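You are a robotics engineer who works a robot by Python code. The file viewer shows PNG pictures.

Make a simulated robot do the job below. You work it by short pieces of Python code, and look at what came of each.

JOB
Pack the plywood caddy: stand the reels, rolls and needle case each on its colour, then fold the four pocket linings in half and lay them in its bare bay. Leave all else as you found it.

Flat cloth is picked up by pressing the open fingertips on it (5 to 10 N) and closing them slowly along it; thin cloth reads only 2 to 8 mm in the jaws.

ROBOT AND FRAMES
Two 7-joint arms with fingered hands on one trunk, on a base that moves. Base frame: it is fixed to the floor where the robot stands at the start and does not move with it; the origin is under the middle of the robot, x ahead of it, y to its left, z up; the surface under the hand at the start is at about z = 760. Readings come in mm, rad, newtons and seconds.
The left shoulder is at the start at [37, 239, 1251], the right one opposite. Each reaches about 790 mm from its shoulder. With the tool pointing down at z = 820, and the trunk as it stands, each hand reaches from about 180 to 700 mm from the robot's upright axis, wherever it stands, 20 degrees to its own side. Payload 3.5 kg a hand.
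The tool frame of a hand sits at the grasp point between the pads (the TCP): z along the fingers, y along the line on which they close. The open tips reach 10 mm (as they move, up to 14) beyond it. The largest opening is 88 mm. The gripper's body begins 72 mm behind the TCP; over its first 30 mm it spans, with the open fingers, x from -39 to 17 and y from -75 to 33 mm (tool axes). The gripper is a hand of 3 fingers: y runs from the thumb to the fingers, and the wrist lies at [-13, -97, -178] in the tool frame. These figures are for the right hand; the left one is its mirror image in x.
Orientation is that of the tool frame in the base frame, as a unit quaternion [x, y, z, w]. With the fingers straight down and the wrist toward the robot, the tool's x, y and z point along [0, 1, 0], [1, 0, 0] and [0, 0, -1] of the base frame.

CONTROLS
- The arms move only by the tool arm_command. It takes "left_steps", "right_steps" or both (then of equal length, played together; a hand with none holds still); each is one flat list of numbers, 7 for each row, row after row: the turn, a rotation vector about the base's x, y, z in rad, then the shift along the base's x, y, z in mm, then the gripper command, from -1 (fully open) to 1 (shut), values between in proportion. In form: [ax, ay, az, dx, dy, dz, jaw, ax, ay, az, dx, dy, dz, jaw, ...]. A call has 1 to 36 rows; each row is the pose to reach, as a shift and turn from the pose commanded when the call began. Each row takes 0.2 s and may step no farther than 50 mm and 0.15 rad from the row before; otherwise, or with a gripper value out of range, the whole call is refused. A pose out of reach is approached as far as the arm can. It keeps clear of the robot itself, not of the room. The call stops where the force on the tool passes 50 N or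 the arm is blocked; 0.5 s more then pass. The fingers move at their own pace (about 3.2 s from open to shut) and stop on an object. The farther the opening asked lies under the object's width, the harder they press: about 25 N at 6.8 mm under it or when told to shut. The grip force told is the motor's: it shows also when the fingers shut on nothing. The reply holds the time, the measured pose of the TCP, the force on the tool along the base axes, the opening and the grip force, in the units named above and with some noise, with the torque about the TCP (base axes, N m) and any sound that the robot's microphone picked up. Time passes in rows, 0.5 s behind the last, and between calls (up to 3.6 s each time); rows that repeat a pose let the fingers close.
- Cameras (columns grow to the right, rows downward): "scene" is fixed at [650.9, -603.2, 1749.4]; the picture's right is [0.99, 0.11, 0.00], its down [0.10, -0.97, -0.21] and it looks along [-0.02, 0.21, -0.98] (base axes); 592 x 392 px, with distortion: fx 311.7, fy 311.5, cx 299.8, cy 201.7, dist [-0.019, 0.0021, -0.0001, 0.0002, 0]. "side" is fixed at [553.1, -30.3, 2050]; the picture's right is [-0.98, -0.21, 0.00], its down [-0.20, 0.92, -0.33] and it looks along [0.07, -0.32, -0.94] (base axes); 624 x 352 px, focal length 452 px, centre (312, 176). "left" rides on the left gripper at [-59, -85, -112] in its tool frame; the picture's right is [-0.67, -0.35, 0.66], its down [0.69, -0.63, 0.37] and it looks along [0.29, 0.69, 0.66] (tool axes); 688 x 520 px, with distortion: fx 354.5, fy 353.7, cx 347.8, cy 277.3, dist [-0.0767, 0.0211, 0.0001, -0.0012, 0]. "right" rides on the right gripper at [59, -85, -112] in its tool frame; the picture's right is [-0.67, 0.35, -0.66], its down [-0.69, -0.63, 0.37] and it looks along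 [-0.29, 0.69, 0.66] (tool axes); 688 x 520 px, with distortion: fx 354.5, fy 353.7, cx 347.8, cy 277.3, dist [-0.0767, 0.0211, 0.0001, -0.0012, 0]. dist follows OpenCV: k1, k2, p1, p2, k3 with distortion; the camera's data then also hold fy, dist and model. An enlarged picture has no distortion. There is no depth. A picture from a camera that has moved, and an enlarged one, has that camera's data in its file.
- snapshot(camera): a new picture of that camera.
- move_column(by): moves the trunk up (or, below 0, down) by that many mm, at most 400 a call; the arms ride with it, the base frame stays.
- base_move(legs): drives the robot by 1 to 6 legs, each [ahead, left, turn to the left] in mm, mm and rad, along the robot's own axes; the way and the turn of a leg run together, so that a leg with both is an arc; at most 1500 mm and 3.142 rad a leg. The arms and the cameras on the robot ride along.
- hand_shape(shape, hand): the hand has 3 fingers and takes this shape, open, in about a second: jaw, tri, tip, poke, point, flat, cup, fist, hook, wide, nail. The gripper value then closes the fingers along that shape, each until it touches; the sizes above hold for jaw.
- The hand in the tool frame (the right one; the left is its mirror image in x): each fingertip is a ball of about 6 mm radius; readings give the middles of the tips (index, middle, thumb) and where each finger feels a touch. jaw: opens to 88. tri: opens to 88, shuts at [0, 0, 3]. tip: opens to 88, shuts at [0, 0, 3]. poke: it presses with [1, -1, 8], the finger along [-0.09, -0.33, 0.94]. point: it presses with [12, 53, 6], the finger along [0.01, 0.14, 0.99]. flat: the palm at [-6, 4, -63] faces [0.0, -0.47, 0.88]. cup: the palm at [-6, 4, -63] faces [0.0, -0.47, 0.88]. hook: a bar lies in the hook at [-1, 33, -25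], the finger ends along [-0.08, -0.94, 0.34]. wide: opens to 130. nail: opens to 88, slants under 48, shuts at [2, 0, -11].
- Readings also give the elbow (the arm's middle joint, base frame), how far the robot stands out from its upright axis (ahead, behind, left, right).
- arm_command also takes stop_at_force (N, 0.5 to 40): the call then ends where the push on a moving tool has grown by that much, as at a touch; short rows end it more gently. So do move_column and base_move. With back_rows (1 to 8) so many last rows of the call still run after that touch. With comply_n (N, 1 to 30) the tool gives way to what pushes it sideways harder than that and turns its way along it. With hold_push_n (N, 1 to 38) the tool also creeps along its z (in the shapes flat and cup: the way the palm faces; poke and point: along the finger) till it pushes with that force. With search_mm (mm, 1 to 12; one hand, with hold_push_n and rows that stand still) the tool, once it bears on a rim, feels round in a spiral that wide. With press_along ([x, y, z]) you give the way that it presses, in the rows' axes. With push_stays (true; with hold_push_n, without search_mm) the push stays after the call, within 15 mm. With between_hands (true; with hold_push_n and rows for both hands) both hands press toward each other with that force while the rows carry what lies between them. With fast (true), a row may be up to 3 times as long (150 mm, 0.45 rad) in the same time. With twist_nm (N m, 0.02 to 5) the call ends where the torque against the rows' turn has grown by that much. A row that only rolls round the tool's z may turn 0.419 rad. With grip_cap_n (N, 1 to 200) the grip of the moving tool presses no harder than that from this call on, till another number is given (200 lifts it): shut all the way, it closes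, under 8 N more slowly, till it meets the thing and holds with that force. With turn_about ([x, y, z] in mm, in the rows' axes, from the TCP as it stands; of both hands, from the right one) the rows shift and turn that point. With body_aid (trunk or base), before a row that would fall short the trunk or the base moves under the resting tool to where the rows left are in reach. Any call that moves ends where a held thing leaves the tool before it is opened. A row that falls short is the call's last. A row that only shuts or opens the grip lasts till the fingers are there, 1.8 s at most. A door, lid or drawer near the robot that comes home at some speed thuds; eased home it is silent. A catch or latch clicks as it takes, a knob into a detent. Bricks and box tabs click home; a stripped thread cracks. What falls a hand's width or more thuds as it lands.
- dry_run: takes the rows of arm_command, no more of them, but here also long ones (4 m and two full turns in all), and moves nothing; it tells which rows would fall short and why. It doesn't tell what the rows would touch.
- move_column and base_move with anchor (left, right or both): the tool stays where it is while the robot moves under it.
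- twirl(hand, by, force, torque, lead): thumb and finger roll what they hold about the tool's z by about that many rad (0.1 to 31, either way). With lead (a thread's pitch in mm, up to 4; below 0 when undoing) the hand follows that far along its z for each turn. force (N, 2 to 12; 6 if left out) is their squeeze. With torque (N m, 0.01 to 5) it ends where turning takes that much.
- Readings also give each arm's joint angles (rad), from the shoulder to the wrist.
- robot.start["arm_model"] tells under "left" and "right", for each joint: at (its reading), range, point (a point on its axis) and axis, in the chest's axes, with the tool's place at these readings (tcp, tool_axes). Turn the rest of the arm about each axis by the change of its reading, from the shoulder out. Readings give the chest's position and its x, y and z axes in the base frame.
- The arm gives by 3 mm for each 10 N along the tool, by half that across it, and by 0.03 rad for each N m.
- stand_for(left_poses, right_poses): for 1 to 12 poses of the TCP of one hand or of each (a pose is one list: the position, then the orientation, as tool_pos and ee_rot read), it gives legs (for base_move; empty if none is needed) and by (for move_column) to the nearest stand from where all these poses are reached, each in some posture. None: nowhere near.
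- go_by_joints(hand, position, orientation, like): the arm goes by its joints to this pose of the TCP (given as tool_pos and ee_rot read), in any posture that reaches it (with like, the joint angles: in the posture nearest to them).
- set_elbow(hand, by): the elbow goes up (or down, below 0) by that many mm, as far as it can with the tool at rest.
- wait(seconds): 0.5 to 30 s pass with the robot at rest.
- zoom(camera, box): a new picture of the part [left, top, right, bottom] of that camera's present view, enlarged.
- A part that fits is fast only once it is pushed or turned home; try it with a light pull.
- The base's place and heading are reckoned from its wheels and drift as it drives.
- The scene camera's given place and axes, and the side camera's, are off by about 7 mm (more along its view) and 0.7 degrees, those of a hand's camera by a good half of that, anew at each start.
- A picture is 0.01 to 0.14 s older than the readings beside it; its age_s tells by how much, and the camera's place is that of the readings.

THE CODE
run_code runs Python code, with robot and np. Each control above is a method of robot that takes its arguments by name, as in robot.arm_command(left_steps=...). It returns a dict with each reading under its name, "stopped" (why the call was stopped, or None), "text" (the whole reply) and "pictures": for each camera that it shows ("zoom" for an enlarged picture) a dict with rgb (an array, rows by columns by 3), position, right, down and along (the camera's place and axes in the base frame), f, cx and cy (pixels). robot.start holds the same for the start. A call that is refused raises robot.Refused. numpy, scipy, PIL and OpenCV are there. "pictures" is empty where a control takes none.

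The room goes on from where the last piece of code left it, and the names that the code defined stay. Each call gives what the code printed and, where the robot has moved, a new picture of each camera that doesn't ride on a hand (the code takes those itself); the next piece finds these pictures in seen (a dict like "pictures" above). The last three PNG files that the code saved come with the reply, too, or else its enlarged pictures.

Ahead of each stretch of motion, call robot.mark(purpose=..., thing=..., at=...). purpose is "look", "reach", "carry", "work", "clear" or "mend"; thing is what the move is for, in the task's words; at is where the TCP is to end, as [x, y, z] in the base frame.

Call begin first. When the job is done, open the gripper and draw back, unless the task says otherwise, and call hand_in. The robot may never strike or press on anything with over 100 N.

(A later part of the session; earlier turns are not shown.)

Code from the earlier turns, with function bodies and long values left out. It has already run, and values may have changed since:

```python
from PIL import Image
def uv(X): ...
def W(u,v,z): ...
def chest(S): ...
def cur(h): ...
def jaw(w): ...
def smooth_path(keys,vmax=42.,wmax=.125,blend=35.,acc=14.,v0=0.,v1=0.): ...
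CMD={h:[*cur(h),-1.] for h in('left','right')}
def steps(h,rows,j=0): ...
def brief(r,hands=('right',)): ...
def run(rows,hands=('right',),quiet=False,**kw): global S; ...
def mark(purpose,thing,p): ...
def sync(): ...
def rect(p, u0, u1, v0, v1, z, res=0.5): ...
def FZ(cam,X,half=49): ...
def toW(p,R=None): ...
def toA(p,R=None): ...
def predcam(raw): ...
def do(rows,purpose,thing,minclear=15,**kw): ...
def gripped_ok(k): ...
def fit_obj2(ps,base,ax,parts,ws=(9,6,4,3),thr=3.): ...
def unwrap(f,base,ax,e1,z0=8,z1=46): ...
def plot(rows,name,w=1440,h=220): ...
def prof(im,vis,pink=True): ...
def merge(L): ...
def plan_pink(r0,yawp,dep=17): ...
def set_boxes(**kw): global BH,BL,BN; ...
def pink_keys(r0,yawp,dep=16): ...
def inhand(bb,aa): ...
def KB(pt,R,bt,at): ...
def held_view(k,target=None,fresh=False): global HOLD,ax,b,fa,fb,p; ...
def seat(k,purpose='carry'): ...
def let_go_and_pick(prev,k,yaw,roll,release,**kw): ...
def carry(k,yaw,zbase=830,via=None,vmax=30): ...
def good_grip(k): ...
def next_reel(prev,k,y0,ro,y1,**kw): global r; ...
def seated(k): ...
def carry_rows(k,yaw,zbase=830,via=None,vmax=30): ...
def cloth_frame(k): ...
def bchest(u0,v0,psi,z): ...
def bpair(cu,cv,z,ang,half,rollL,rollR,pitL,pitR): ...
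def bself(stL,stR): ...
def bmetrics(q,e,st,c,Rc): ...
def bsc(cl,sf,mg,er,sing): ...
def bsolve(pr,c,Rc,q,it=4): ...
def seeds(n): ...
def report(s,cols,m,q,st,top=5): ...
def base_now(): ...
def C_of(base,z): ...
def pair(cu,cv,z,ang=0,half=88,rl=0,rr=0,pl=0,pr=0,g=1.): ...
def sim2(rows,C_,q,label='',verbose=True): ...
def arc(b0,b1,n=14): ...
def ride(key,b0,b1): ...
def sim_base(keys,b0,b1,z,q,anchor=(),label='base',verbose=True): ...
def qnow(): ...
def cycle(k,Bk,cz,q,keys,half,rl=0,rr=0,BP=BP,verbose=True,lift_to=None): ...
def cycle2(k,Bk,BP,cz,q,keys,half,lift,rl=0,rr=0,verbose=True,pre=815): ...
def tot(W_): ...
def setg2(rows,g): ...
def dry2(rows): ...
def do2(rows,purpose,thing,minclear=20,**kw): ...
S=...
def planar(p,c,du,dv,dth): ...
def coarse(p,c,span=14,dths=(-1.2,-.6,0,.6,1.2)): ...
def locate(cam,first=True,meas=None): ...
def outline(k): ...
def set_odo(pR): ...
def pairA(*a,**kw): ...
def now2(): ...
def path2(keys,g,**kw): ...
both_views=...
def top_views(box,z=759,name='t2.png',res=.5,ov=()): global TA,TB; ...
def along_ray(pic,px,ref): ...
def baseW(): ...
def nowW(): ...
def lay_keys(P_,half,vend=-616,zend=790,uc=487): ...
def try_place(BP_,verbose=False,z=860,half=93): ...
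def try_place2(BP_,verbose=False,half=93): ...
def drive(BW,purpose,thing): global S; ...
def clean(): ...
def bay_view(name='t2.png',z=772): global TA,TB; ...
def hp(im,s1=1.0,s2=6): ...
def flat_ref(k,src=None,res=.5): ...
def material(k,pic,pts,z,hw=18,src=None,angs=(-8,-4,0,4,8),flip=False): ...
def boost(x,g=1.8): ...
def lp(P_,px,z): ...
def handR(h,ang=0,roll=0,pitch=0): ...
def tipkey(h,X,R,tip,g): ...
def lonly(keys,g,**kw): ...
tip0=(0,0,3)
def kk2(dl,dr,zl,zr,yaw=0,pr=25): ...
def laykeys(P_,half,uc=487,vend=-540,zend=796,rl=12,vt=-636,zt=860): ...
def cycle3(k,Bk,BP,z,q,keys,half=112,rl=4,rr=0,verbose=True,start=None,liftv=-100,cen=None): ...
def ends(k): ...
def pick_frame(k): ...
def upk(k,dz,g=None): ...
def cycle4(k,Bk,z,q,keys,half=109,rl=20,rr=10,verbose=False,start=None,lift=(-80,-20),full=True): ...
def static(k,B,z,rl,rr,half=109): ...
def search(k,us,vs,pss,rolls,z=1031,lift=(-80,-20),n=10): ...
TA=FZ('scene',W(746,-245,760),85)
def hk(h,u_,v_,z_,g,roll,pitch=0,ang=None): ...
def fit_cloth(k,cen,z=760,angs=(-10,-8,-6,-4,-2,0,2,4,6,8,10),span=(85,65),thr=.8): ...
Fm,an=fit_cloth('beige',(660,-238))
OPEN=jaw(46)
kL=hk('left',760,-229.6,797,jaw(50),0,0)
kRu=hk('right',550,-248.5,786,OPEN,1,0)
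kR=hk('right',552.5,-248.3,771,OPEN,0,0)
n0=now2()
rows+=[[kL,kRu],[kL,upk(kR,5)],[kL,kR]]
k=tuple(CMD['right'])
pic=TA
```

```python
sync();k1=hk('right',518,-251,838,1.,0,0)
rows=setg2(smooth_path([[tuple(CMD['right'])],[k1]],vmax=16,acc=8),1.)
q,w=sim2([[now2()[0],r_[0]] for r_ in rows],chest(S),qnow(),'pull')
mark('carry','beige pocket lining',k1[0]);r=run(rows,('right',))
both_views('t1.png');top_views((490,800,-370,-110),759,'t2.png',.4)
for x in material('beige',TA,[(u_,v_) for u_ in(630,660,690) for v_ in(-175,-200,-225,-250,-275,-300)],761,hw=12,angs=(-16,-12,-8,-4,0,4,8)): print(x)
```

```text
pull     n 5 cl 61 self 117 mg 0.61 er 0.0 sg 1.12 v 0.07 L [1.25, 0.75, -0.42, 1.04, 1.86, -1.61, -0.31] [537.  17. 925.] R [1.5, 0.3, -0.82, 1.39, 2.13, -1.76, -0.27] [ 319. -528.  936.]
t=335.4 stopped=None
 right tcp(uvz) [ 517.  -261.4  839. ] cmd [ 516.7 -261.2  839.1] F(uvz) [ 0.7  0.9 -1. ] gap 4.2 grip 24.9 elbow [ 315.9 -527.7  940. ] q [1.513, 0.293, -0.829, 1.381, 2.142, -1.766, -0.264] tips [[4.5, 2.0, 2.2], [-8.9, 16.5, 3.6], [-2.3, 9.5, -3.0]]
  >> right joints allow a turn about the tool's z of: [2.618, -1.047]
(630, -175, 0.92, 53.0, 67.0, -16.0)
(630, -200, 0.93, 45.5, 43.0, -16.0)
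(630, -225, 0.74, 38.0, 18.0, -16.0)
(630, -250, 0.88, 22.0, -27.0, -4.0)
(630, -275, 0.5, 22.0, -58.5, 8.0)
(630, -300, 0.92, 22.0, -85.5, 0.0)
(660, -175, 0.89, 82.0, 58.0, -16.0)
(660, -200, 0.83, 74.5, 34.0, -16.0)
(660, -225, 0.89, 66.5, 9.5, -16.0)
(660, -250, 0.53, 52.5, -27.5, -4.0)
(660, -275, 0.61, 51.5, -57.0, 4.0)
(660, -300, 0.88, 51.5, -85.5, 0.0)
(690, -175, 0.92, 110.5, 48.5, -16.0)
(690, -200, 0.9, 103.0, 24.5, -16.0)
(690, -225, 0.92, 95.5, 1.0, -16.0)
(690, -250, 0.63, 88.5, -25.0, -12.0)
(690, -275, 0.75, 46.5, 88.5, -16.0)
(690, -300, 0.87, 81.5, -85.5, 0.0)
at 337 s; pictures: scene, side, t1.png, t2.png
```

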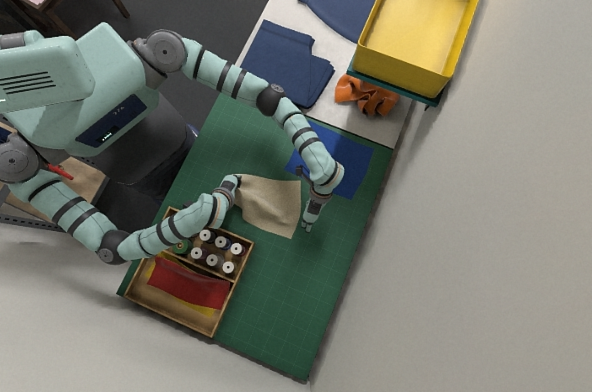

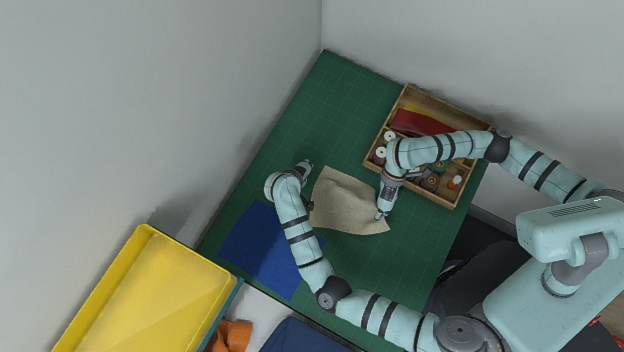

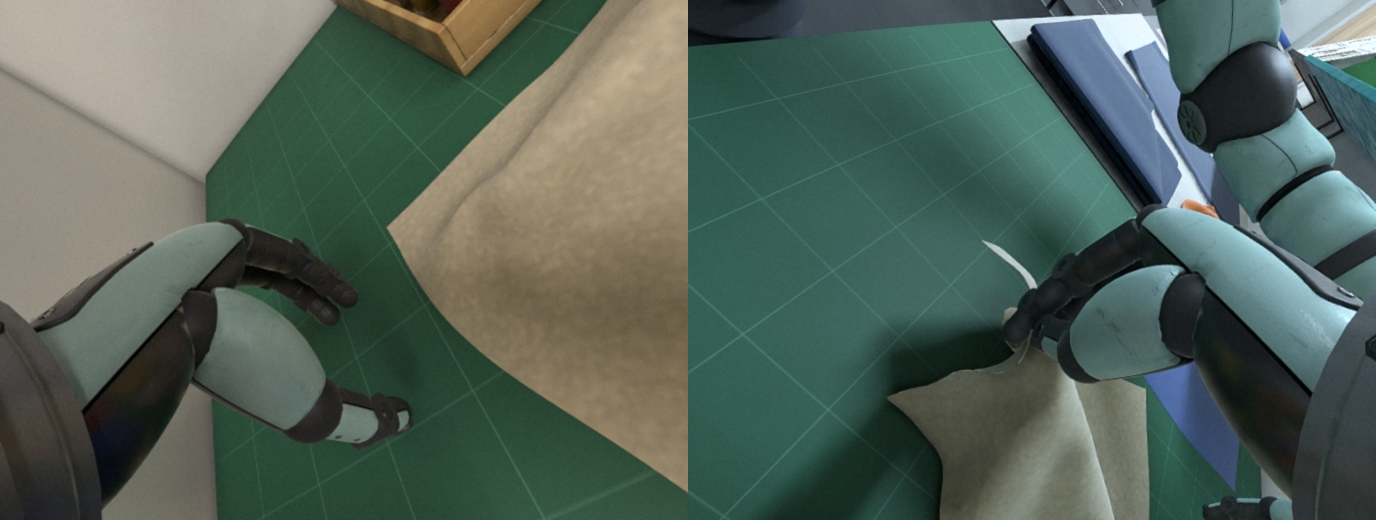

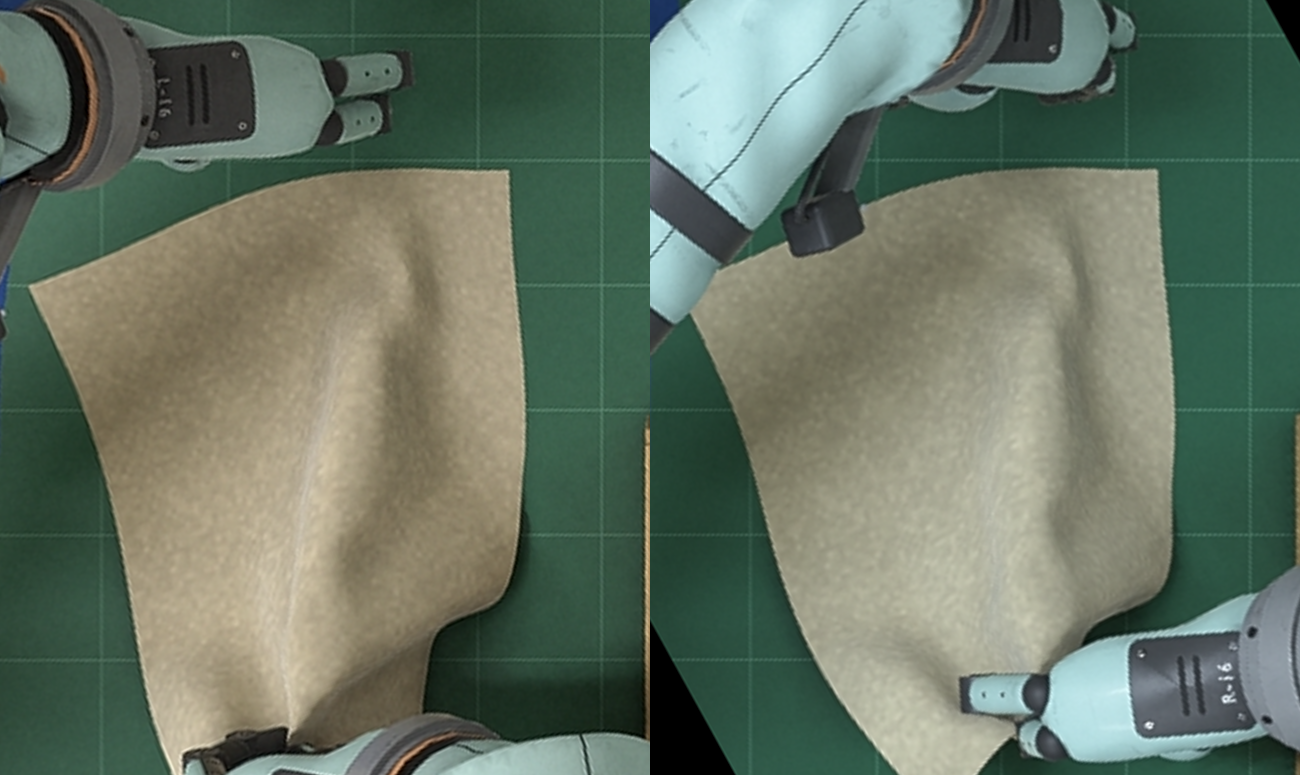

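```python
OPENL=jaw(50);kD=hk('left',703,-224,771,OPENL,0,0,ang=12)
rows=setg2(smooth_path([[tuple(CMD['left'])],[hk('left',706,-224,790,OPENL,0,0,ang=12)],[kD]],vmax=20,blend=10,acc=8),OPENL)
q,w=sim2([[r_[0],now2()[1]] for r_ in rows],chest(S),qnow(),'reach')
mark('reach','beige pocket lining',kD[0]);r=run(rows,('left',))
r=run([[kD]]*4,('left',),hold_push_n=8)
k=tuple(CMD['left']);r=run([[k[:2]+(jaw(w_),)] for w_ in(42,34,26)],('left',),hold_push_n=8)
both_views('t1.png');top_views((490,800,-370,-110),759,'t2.png',.4)
```

```text
reach    n 6 cl 38 self 85 mg 0.70 er 0.0 sg 1.01 v 0.14 L [1.03, 0.85, -0.43, 1.46, 1.72, -1.48, -0.02] [514.  72. 890.] R [1.5, 0.3, -0.83, 1.39, 2.13, -1.76, -0.27] [ 319. -528.  937.]
t=338.4 stopped=None
 left tcp(uvz) [ 701.5 -238.7  772. ] cmd [ 702.3 -238.7  772.1] F(uvz) [ 0.5  0.2 -0.2] gap 50.4 grip 0.1 elbow [509.2  73.5 893. ] q [1.021, 0.855, -0.431, 1.473, 1.726, -1.478, -0.019] tips [[-5.3, 30.6, 2.6], [8.5, 30.5, 3.1], [-0.4, -30.7, 3.2]]
  >> left joints allow a turn about the tool's z of: [1.222, -2.094]
t=339.8 stopped=None
 left tcp(uvz) [ 701.2 -239.1  769.9] cmd [ 701.2 -239.1  769.9] F(uvz) [-0.7 -0.2  7.7] gap 50.0 grip 0.1 elbow [508.5  72.3 892. ] q [1.019, 0.852, -0.431, 1.466, 1.723, -1.471, -0.03] tips [[-5.3, 30.6, 2.6], [8.5, 30.5, 3.1], [0.4, -32.0, 2.6]]
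  >> left_mean force: [0.35, 0.04, 6.26]
  >> right_mean force: [1.1, 0.14, -0.81]
  >> left joints allow a turn about the tool's z of: [1.222, -2.094]
t=341.2 stopped=None
 left tcp(uvz) [ 701.7 -239.4  769.5] cmd [ 701.7 -239.4  769.5] F(uvz) [-0.1  0.3  9.9] gap 24.5 grip 0.1 elbow [508.3  73.3 891. ] q [1.016, 0.85, -0.428, 1.464, 1.719, -1.464, -0.037] tips [[-4.9, 15.6, 2.6], [8.9, 18.2, 3.0], [0.1, -16.0, 2.0]]
  >> left_mean force: [-0.27, 0.45, 6.82]
  >> right_mean force: [0.68, 0.44, -0.76]
  >> left joints allow a turn about the tool's z of: [1.222, -2.094]
at 342 s; pictures: scene, side, t1.png, t2.png
```

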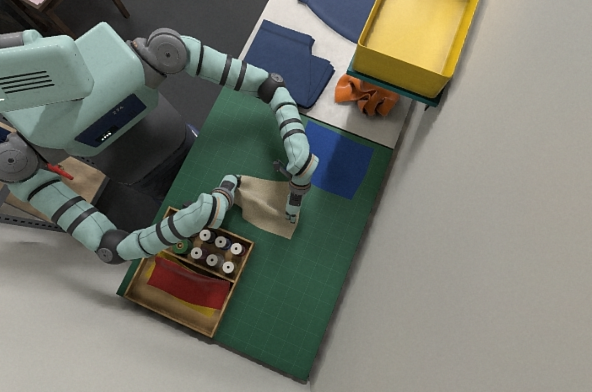

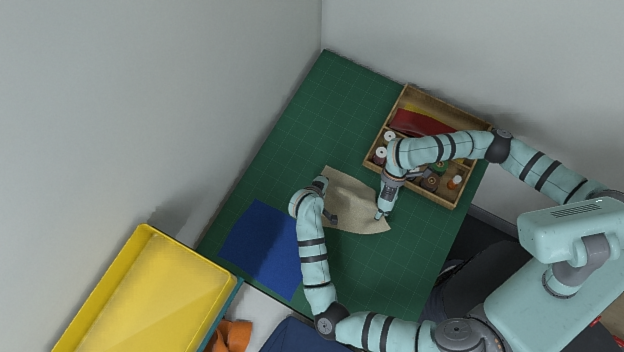

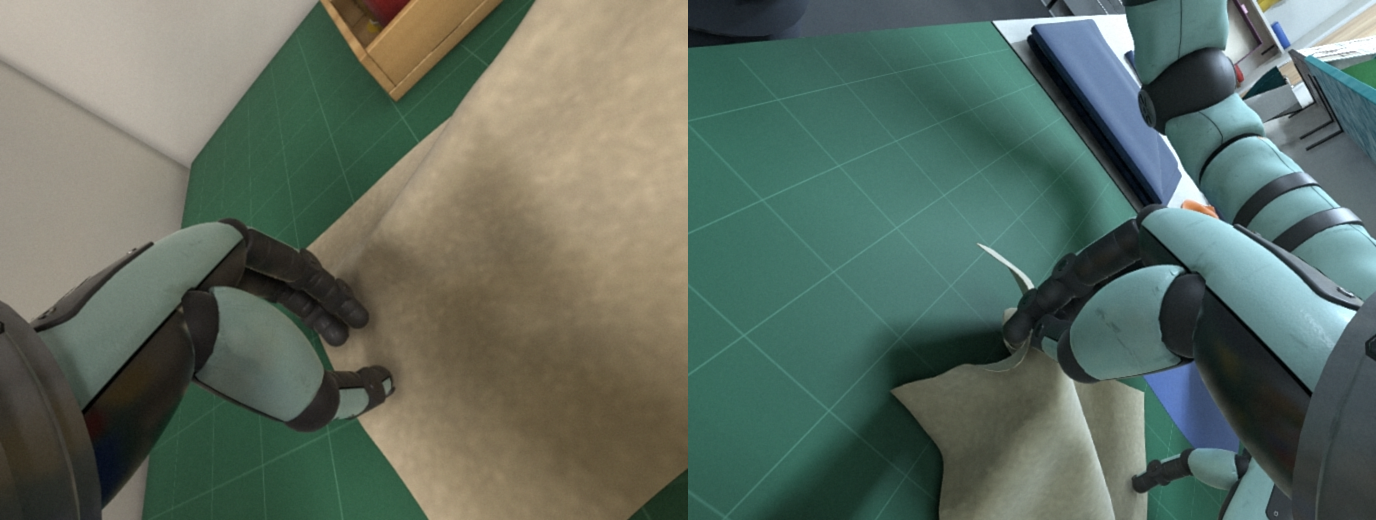

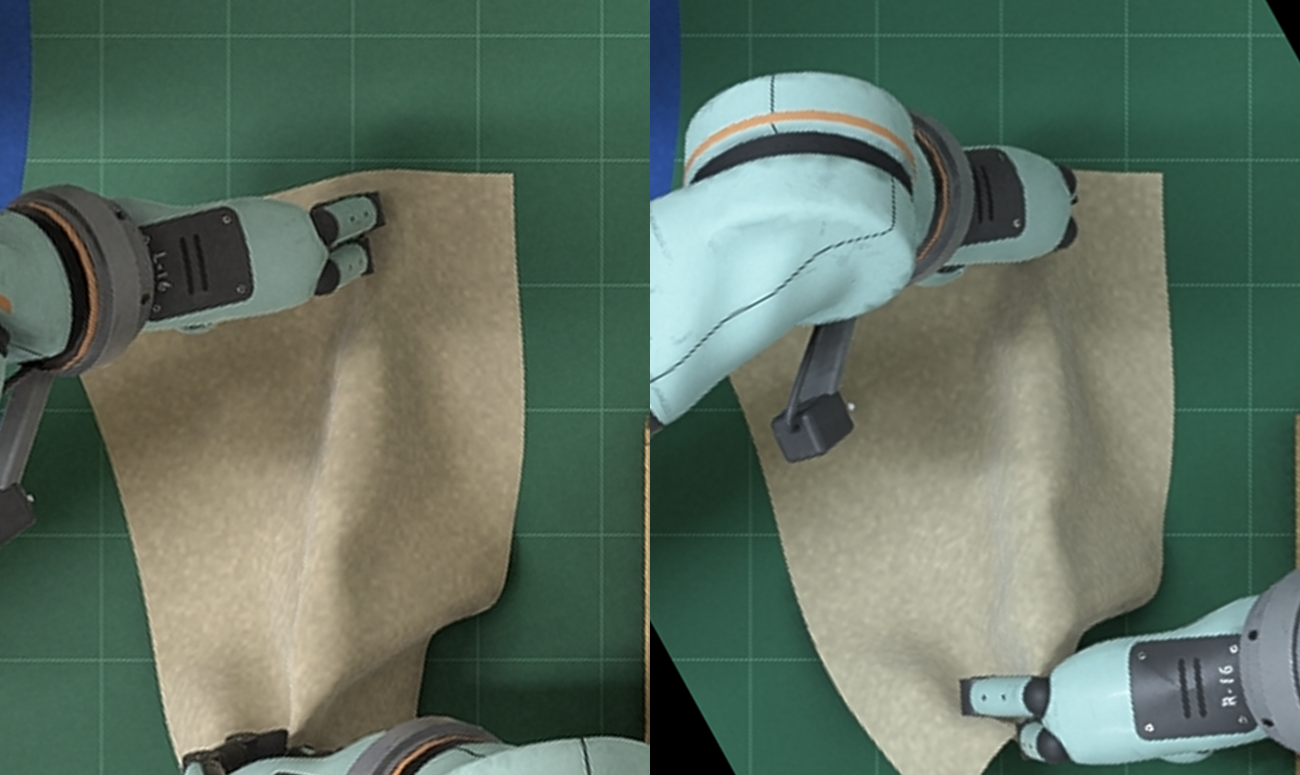

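```python
a=robot.zoom(camera='left',box=[280,180,580,480])['pictures']['zoom'];Image.fromarray(boost(a['rgb'],1.2)).resize((1200,900),Image.LANCZOS).save('t1.png');ZL=predcam(a)
c=W(690,-240,765);TA=FZ('scene',c,40);TB=FZ('side',c,44)
Image.fromarray(np.hstack([rect(f,620,750,-330,-150,762,.25)[0] for f in(TA,TB)])).save('t2.png')
pic=FZ('scene',W(640,-240,760),85)
for x in material('beige',pic,[(u_,v_) for u_ in(630,650) for v_ in(-175,-200,-220)]+[(u_,v_) for u_ in(660,690) for v_ in(-285,-300)],761,hw=12,angs=(-20,-16,-12,-8,-4,0,4,8)): print(x)
pw,Rw=toW(*cur('left'));print([uv(pw+Rw@np.array(t)).round(1).tolist() for t in S['left_fingertips']],S['left_wrist_torque'],S['left_wrist_force'])
```

```text
(630, -175, 0.85, 56.5, 70.0, -20.0)
(630, -200, 0.9, 48.0, 45.5, -20.0)
(630, -220, 0.84, 41.5, 26.0, -20.0)
(650, -175, 0.81, 75.5, 63.0, -20.0)
(650, -200, 0.87, 67.0, 38.5, -20.0)
(650, -220, 0.84, 60.0, 19.0, -20.0)
(660, -285, 0.85, 52.5, -70.0, 4.0)
(660, -300, 0.85, 52.5, -85.0, 0.0)
(690, -285, 0.82, 82.5, -68.5, 0.0)
(690, -300, 0.87, 82.5, -84.0, 4.0)
[[700.9, -241.0, 765.9], [714.9, -240.7, 765.6], [699.3, -209.0, 766.3]] [-0.14, -0.05, -0.04] [0.0, 0.3, 9.9]
at 348 s; pictures: t1.png, t2.png
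```

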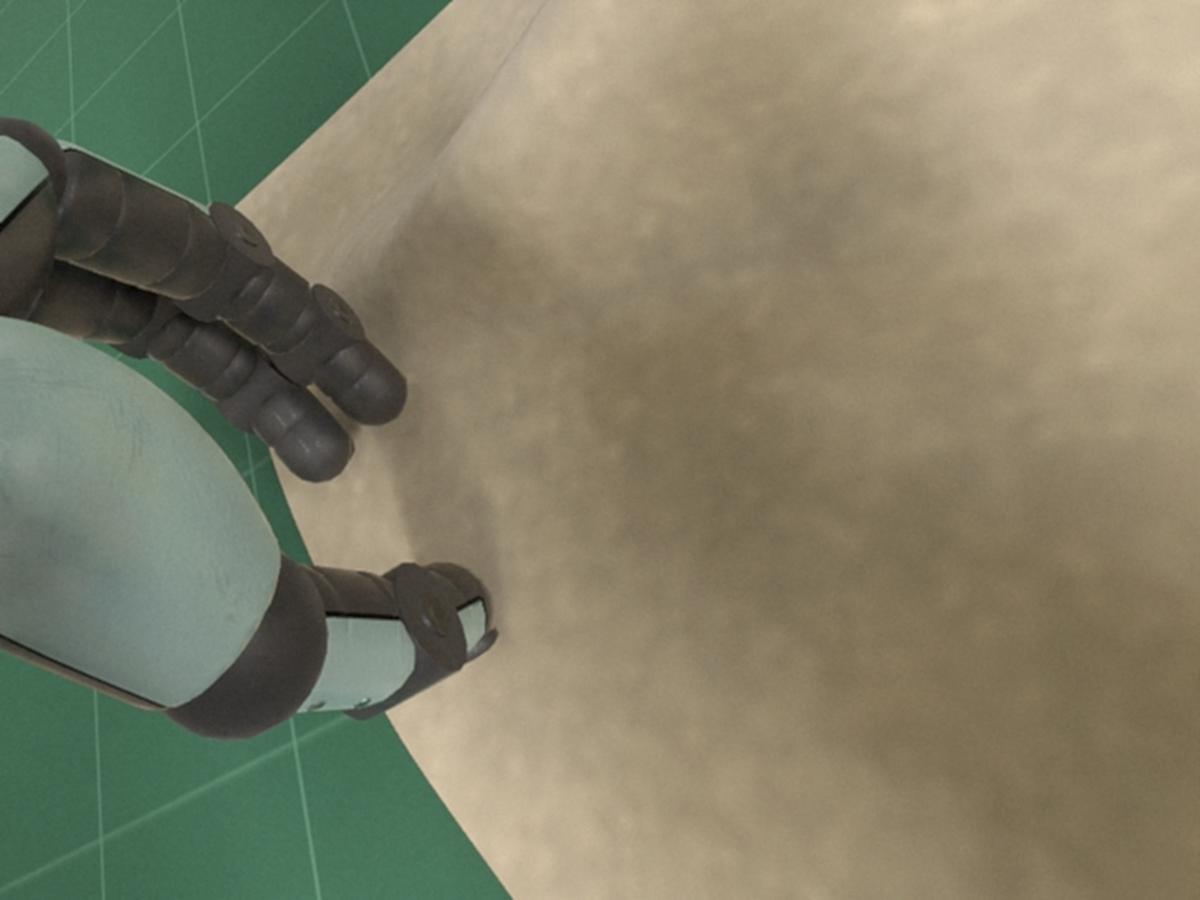

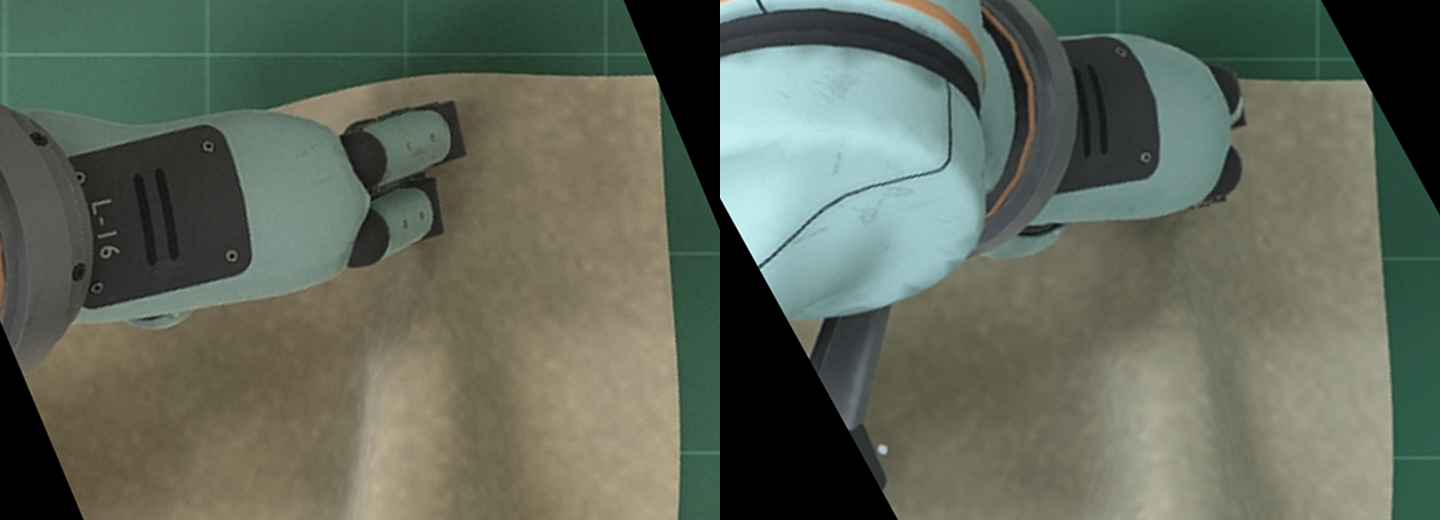

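```python
import inspect
both_views('t1.png')
```

```text
at 352 s; pictures: t1.png
```

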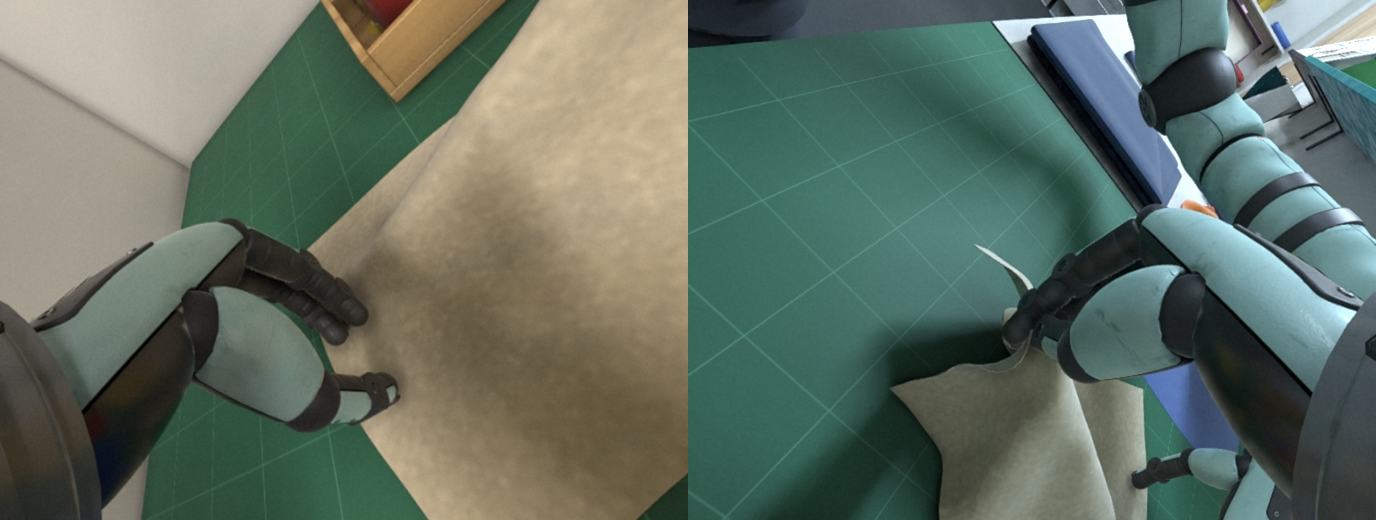

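```python
top_views((440,820,-400,-60),759,'t2.png',.6)
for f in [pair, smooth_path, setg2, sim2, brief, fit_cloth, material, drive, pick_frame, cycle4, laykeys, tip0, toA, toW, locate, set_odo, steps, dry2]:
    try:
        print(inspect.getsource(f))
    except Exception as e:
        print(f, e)
print(S['text'])
```

```text
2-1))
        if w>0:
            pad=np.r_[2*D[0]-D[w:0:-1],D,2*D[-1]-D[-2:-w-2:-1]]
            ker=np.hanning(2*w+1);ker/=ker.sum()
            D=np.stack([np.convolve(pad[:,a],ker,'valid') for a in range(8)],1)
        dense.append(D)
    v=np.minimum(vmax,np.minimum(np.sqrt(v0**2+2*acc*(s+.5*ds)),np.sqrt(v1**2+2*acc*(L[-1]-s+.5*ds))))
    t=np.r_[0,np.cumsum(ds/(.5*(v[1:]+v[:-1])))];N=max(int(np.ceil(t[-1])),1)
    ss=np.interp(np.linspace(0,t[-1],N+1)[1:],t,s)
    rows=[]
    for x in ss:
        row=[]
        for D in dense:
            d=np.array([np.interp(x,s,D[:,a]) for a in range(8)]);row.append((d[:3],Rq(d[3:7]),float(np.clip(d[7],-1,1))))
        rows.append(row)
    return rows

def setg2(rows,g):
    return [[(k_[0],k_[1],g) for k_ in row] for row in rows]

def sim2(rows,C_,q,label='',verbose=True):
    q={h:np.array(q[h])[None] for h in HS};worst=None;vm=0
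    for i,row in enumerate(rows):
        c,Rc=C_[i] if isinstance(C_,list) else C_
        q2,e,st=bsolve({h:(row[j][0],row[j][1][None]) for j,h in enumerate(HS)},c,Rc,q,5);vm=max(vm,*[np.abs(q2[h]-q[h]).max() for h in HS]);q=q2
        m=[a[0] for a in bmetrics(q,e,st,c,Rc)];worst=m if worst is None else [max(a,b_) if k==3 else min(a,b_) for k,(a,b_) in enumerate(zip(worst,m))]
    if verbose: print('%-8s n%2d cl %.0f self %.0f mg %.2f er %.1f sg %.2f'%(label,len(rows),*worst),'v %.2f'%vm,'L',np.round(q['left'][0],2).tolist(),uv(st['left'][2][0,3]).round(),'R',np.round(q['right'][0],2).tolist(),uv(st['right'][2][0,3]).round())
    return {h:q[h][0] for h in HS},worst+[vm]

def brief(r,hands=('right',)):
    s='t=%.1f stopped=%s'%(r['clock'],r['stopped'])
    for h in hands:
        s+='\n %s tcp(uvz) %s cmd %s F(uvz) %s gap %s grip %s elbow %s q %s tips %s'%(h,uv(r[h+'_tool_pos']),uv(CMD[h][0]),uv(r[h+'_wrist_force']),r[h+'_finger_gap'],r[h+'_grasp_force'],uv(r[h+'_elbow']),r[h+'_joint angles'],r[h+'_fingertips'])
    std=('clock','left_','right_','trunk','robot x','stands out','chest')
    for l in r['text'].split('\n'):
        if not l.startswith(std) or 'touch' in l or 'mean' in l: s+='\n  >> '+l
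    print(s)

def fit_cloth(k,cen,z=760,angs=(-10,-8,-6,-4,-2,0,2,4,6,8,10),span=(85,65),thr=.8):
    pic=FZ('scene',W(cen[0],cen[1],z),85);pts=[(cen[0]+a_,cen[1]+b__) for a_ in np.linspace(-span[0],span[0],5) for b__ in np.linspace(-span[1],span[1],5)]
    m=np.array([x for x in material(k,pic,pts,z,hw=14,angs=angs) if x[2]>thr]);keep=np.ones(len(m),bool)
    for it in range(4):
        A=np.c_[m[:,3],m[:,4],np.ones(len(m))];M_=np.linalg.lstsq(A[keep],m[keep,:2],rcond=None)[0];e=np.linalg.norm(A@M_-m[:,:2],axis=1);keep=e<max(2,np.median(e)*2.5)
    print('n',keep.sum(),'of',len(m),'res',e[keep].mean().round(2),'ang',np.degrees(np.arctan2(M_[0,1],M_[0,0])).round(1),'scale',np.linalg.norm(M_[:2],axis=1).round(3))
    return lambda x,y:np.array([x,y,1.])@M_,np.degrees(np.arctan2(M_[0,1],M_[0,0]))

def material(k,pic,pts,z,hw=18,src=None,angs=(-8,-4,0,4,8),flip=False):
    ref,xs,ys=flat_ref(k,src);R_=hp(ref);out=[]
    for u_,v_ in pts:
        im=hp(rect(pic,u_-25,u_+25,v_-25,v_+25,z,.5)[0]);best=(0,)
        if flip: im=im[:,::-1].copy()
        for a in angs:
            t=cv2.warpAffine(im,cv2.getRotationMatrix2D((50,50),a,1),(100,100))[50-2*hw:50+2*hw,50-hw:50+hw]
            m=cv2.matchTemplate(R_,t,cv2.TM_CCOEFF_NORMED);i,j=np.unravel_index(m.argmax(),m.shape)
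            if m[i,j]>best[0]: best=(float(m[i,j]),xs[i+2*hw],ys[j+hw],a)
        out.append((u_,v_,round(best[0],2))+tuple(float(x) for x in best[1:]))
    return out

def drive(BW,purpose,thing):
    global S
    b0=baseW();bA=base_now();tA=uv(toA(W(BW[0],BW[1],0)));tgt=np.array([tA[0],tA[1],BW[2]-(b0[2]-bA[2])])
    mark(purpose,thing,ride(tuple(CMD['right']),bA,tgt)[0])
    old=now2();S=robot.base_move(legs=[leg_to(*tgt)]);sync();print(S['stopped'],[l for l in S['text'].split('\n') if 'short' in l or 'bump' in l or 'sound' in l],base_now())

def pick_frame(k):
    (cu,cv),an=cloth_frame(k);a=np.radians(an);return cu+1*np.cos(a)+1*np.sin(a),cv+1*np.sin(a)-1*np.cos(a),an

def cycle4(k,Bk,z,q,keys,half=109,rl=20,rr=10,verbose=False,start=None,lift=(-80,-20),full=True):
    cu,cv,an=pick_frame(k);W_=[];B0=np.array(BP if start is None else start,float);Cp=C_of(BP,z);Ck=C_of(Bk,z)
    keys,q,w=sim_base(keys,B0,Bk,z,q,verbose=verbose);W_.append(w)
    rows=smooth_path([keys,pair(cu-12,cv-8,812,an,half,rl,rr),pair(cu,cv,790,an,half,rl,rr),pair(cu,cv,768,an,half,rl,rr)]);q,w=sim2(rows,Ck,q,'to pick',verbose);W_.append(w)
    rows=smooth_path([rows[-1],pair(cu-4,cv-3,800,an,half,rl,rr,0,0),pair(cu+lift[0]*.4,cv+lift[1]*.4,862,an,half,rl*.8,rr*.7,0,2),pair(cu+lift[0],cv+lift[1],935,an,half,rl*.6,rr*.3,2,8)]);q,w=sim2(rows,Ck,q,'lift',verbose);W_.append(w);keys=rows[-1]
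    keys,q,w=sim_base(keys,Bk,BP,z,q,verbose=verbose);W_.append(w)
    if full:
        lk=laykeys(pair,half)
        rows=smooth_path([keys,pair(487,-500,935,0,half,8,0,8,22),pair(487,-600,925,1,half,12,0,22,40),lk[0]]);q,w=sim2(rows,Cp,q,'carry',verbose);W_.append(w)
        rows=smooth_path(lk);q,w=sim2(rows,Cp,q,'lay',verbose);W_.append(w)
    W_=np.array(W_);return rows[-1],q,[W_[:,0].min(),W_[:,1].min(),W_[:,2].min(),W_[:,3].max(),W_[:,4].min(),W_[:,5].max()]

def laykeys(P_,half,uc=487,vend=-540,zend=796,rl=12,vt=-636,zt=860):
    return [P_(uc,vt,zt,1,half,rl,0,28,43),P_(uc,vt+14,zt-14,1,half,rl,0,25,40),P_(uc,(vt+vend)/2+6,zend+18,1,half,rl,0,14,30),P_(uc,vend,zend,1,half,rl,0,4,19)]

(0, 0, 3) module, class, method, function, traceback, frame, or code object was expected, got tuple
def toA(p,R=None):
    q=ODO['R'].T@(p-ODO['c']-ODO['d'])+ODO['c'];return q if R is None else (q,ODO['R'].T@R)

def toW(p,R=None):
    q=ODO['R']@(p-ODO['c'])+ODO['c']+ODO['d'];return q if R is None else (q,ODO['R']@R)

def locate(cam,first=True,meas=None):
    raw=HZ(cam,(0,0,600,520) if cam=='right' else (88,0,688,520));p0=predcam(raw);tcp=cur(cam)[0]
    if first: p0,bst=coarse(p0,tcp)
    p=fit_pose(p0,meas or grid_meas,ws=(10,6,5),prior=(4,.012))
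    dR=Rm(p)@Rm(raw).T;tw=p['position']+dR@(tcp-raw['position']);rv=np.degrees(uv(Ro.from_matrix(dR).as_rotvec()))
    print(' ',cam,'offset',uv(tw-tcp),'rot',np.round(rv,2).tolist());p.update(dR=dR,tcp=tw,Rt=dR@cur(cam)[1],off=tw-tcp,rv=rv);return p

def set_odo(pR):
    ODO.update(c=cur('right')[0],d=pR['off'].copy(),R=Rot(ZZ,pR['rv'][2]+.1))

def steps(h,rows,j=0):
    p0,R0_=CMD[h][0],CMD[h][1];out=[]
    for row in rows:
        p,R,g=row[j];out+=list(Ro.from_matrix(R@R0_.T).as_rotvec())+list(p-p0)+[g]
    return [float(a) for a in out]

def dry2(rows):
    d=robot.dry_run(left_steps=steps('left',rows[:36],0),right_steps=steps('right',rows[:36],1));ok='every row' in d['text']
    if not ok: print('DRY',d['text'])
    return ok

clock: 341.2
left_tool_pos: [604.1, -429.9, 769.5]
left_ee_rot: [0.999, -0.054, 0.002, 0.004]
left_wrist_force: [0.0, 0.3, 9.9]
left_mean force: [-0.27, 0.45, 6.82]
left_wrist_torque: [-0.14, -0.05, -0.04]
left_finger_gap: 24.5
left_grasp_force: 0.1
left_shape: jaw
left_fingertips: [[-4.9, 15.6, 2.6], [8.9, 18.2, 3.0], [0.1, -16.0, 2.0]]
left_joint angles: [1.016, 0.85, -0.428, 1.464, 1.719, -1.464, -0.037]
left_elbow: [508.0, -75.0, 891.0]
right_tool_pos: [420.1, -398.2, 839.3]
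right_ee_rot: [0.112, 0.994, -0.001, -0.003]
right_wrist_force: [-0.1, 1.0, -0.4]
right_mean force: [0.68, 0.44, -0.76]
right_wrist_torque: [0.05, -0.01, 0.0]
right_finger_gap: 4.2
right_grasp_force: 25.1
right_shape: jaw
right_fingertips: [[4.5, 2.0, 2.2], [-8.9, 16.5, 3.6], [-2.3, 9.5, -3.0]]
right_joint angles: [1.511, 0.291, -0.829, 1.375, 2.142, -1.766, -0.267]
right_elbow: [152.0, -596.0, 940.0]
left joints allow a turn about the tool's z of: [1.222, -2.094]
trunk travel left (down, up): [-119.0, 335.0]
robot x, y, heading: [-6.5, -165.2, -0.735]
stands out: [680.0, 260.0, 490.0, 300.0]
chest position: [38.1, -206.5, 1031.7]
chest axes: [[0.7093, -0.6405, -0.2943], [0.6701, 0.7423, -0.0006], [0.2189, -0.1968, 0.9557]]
at 356 s; pictures: t2.png
```

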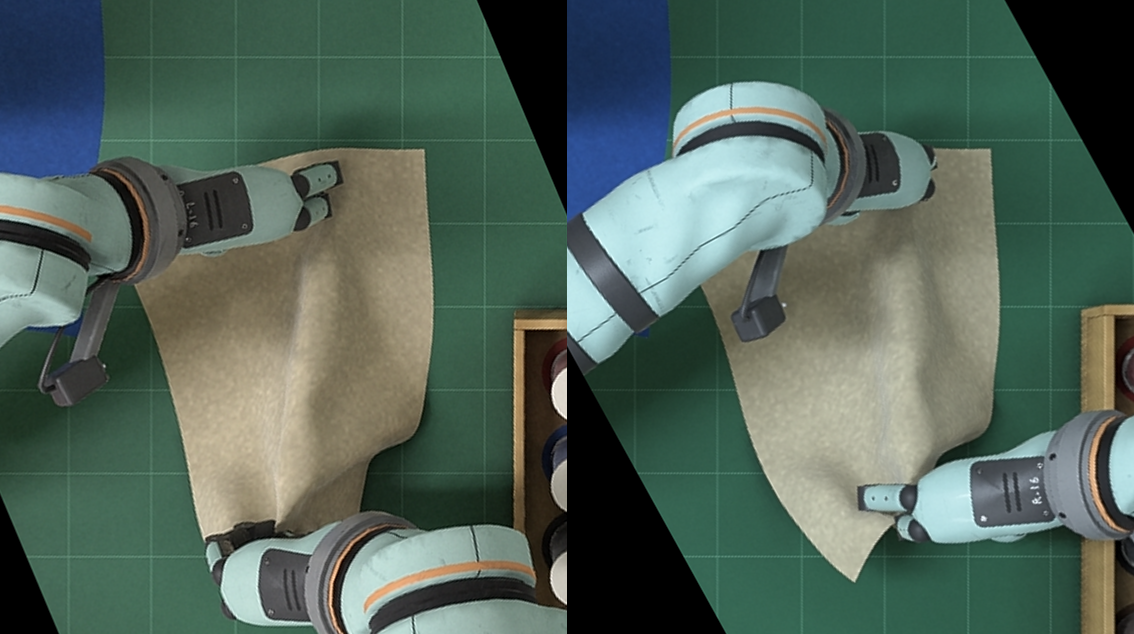

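```python
k=tuple(CMD['left'])
rows=[[upk(k,8,jaw(24.5))],[upk(k,16,jaw(40))],[upk(k,19,jaw(72))],[upk(k,19,jaw(72))]]
mark('mend','beige pocket lining',rows[-1][0][0])
r=run(rows,('left',));sync()
print(uv(toW(cur('left')[0])))
both_views('t1.png');top_views((440,820,-400,-60),759,'t2.png',.6)
```

```text
t=357.5 stopped=None
 left tcp(uvz) [ 701.4 -238.9  784. ] cmd [ 701.7 -239.4  788.5] F(uvz) [-0.  -0.2 -0.4] gap 72.4 grip 0.0 elbow [512.1  74.4 900. ] q [1.04, 0.871, -0.433, 1.484, 1.749, -1.496, 0.007] tips [[-5.8, 41.3, 3.3], [10.0, 41.8, 2.8], [-0.8, -41.9, 3.1]]
  >> left joints allow a turn about the tool's z of: [1.396, -2.094]
[ 702.1 -224.2  782.9]
at 359 s; pictures: scene, side, t1.png, t2.png
```

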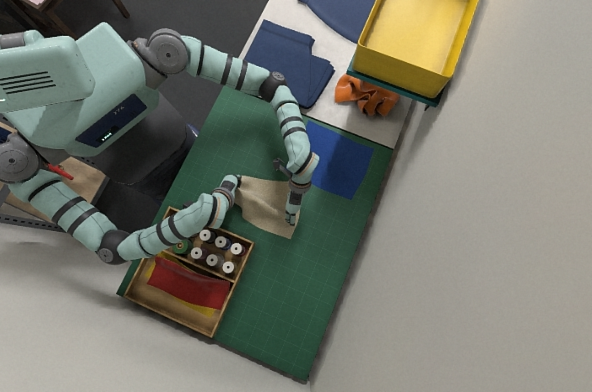

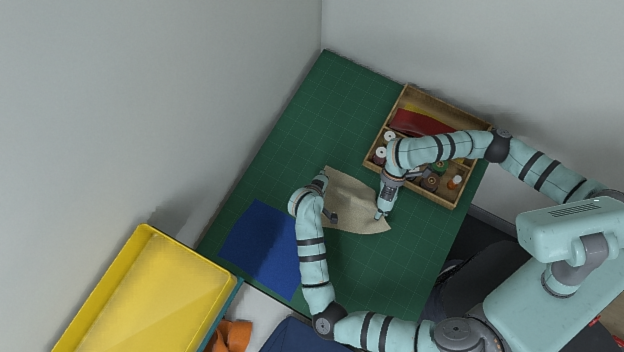

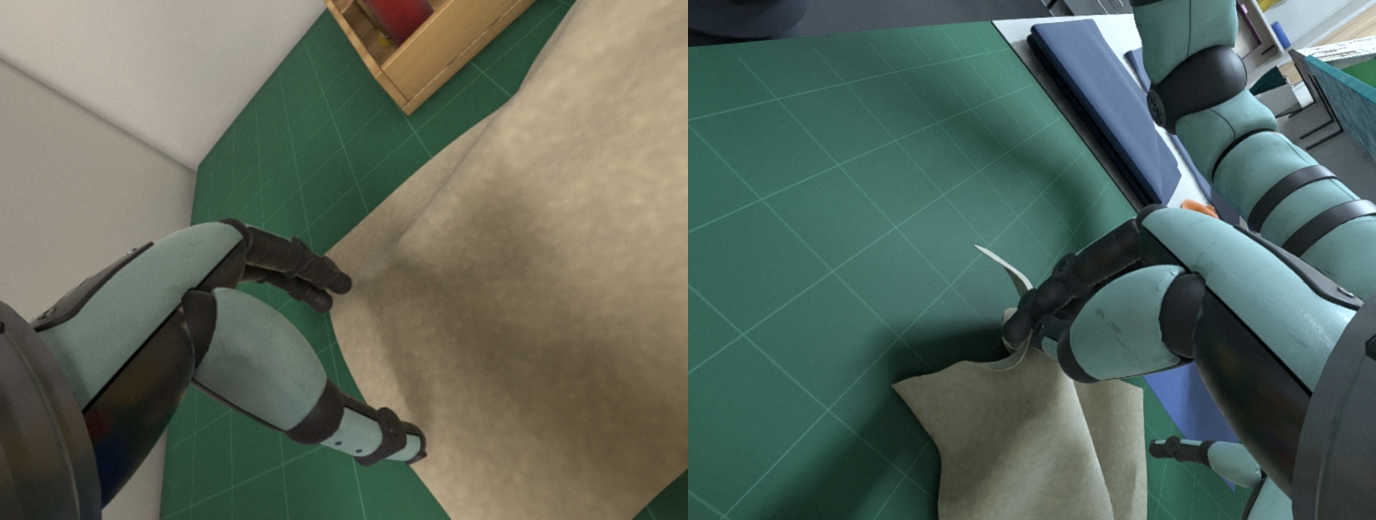

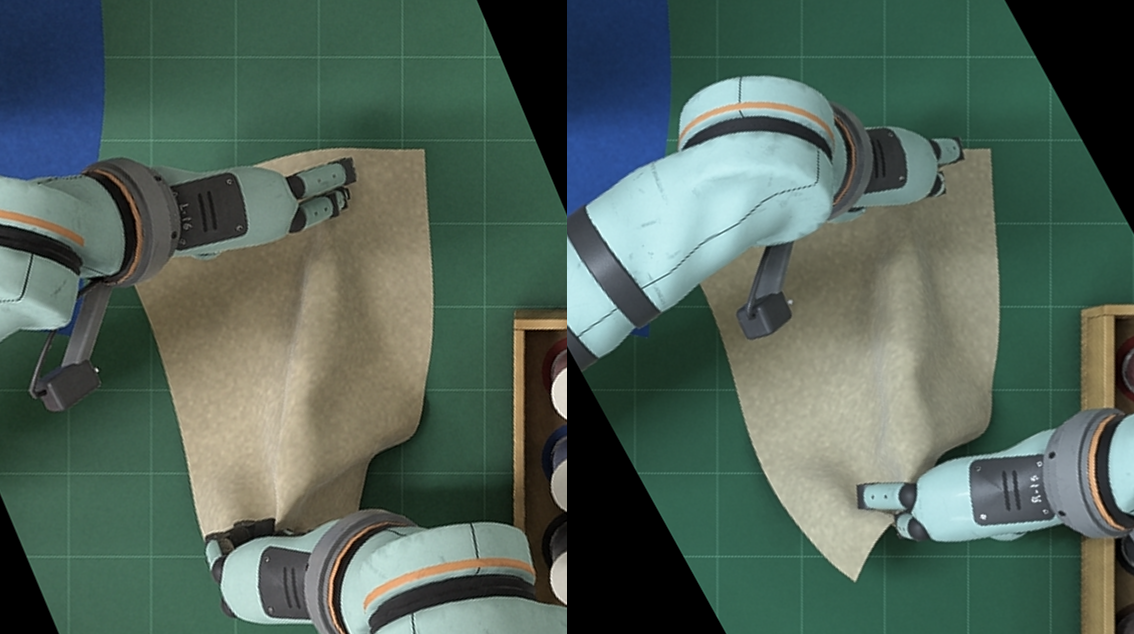

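```python
RL=handR('left',12,0,0)
k1=toA(W(699,-225,775),RL)+(jaw(72),);k2=toA(W(698,-225,770.5),RL)+(jaw(72),)
mark('reach','beige pocket lining',k2[0])
r=run([[k1],[k2]],('left',),quiet=True)
k=tuple(CMD['left'])
r=run([[k]]*4+[[upk(k,0,jaw(38))]],('left',),hold_push_n=9)
print(uv(toW(cur('left')[0])))
both_views('t1.png');top_views((440,820,-400,-60),759,'t2.png',.6)
```

```text
t=362.3 stopped=None
 left tcp(uvz) [ 697.4 -240.8  767.8] cmd [ 697.4 -240.8  767.8] F(uvz) [ 0.6 -1.5  5.4] gap 26.9 grip 9.0 elbow [506.7  74.9 890. ] q [1.007, 0.855, -0.433, 1.487, 1.716, -1.457, -0.019] tips [[-4.8, 9.1, 0.2], [8.8, 23.3, 0.7], [-2.2, -2.4, -2.8]]
  >> left_mean force: [1.17, -0.25, 7.73]
  >> right_mean force: [0.34, -0.67, -0.01]
  >> left joints allow a turn about the tool's z of: [1.396, -2.094]
[ 698.1 -226.2  766.7]
at 364 s; pictures: scene, side, t1.png, t2.png
```

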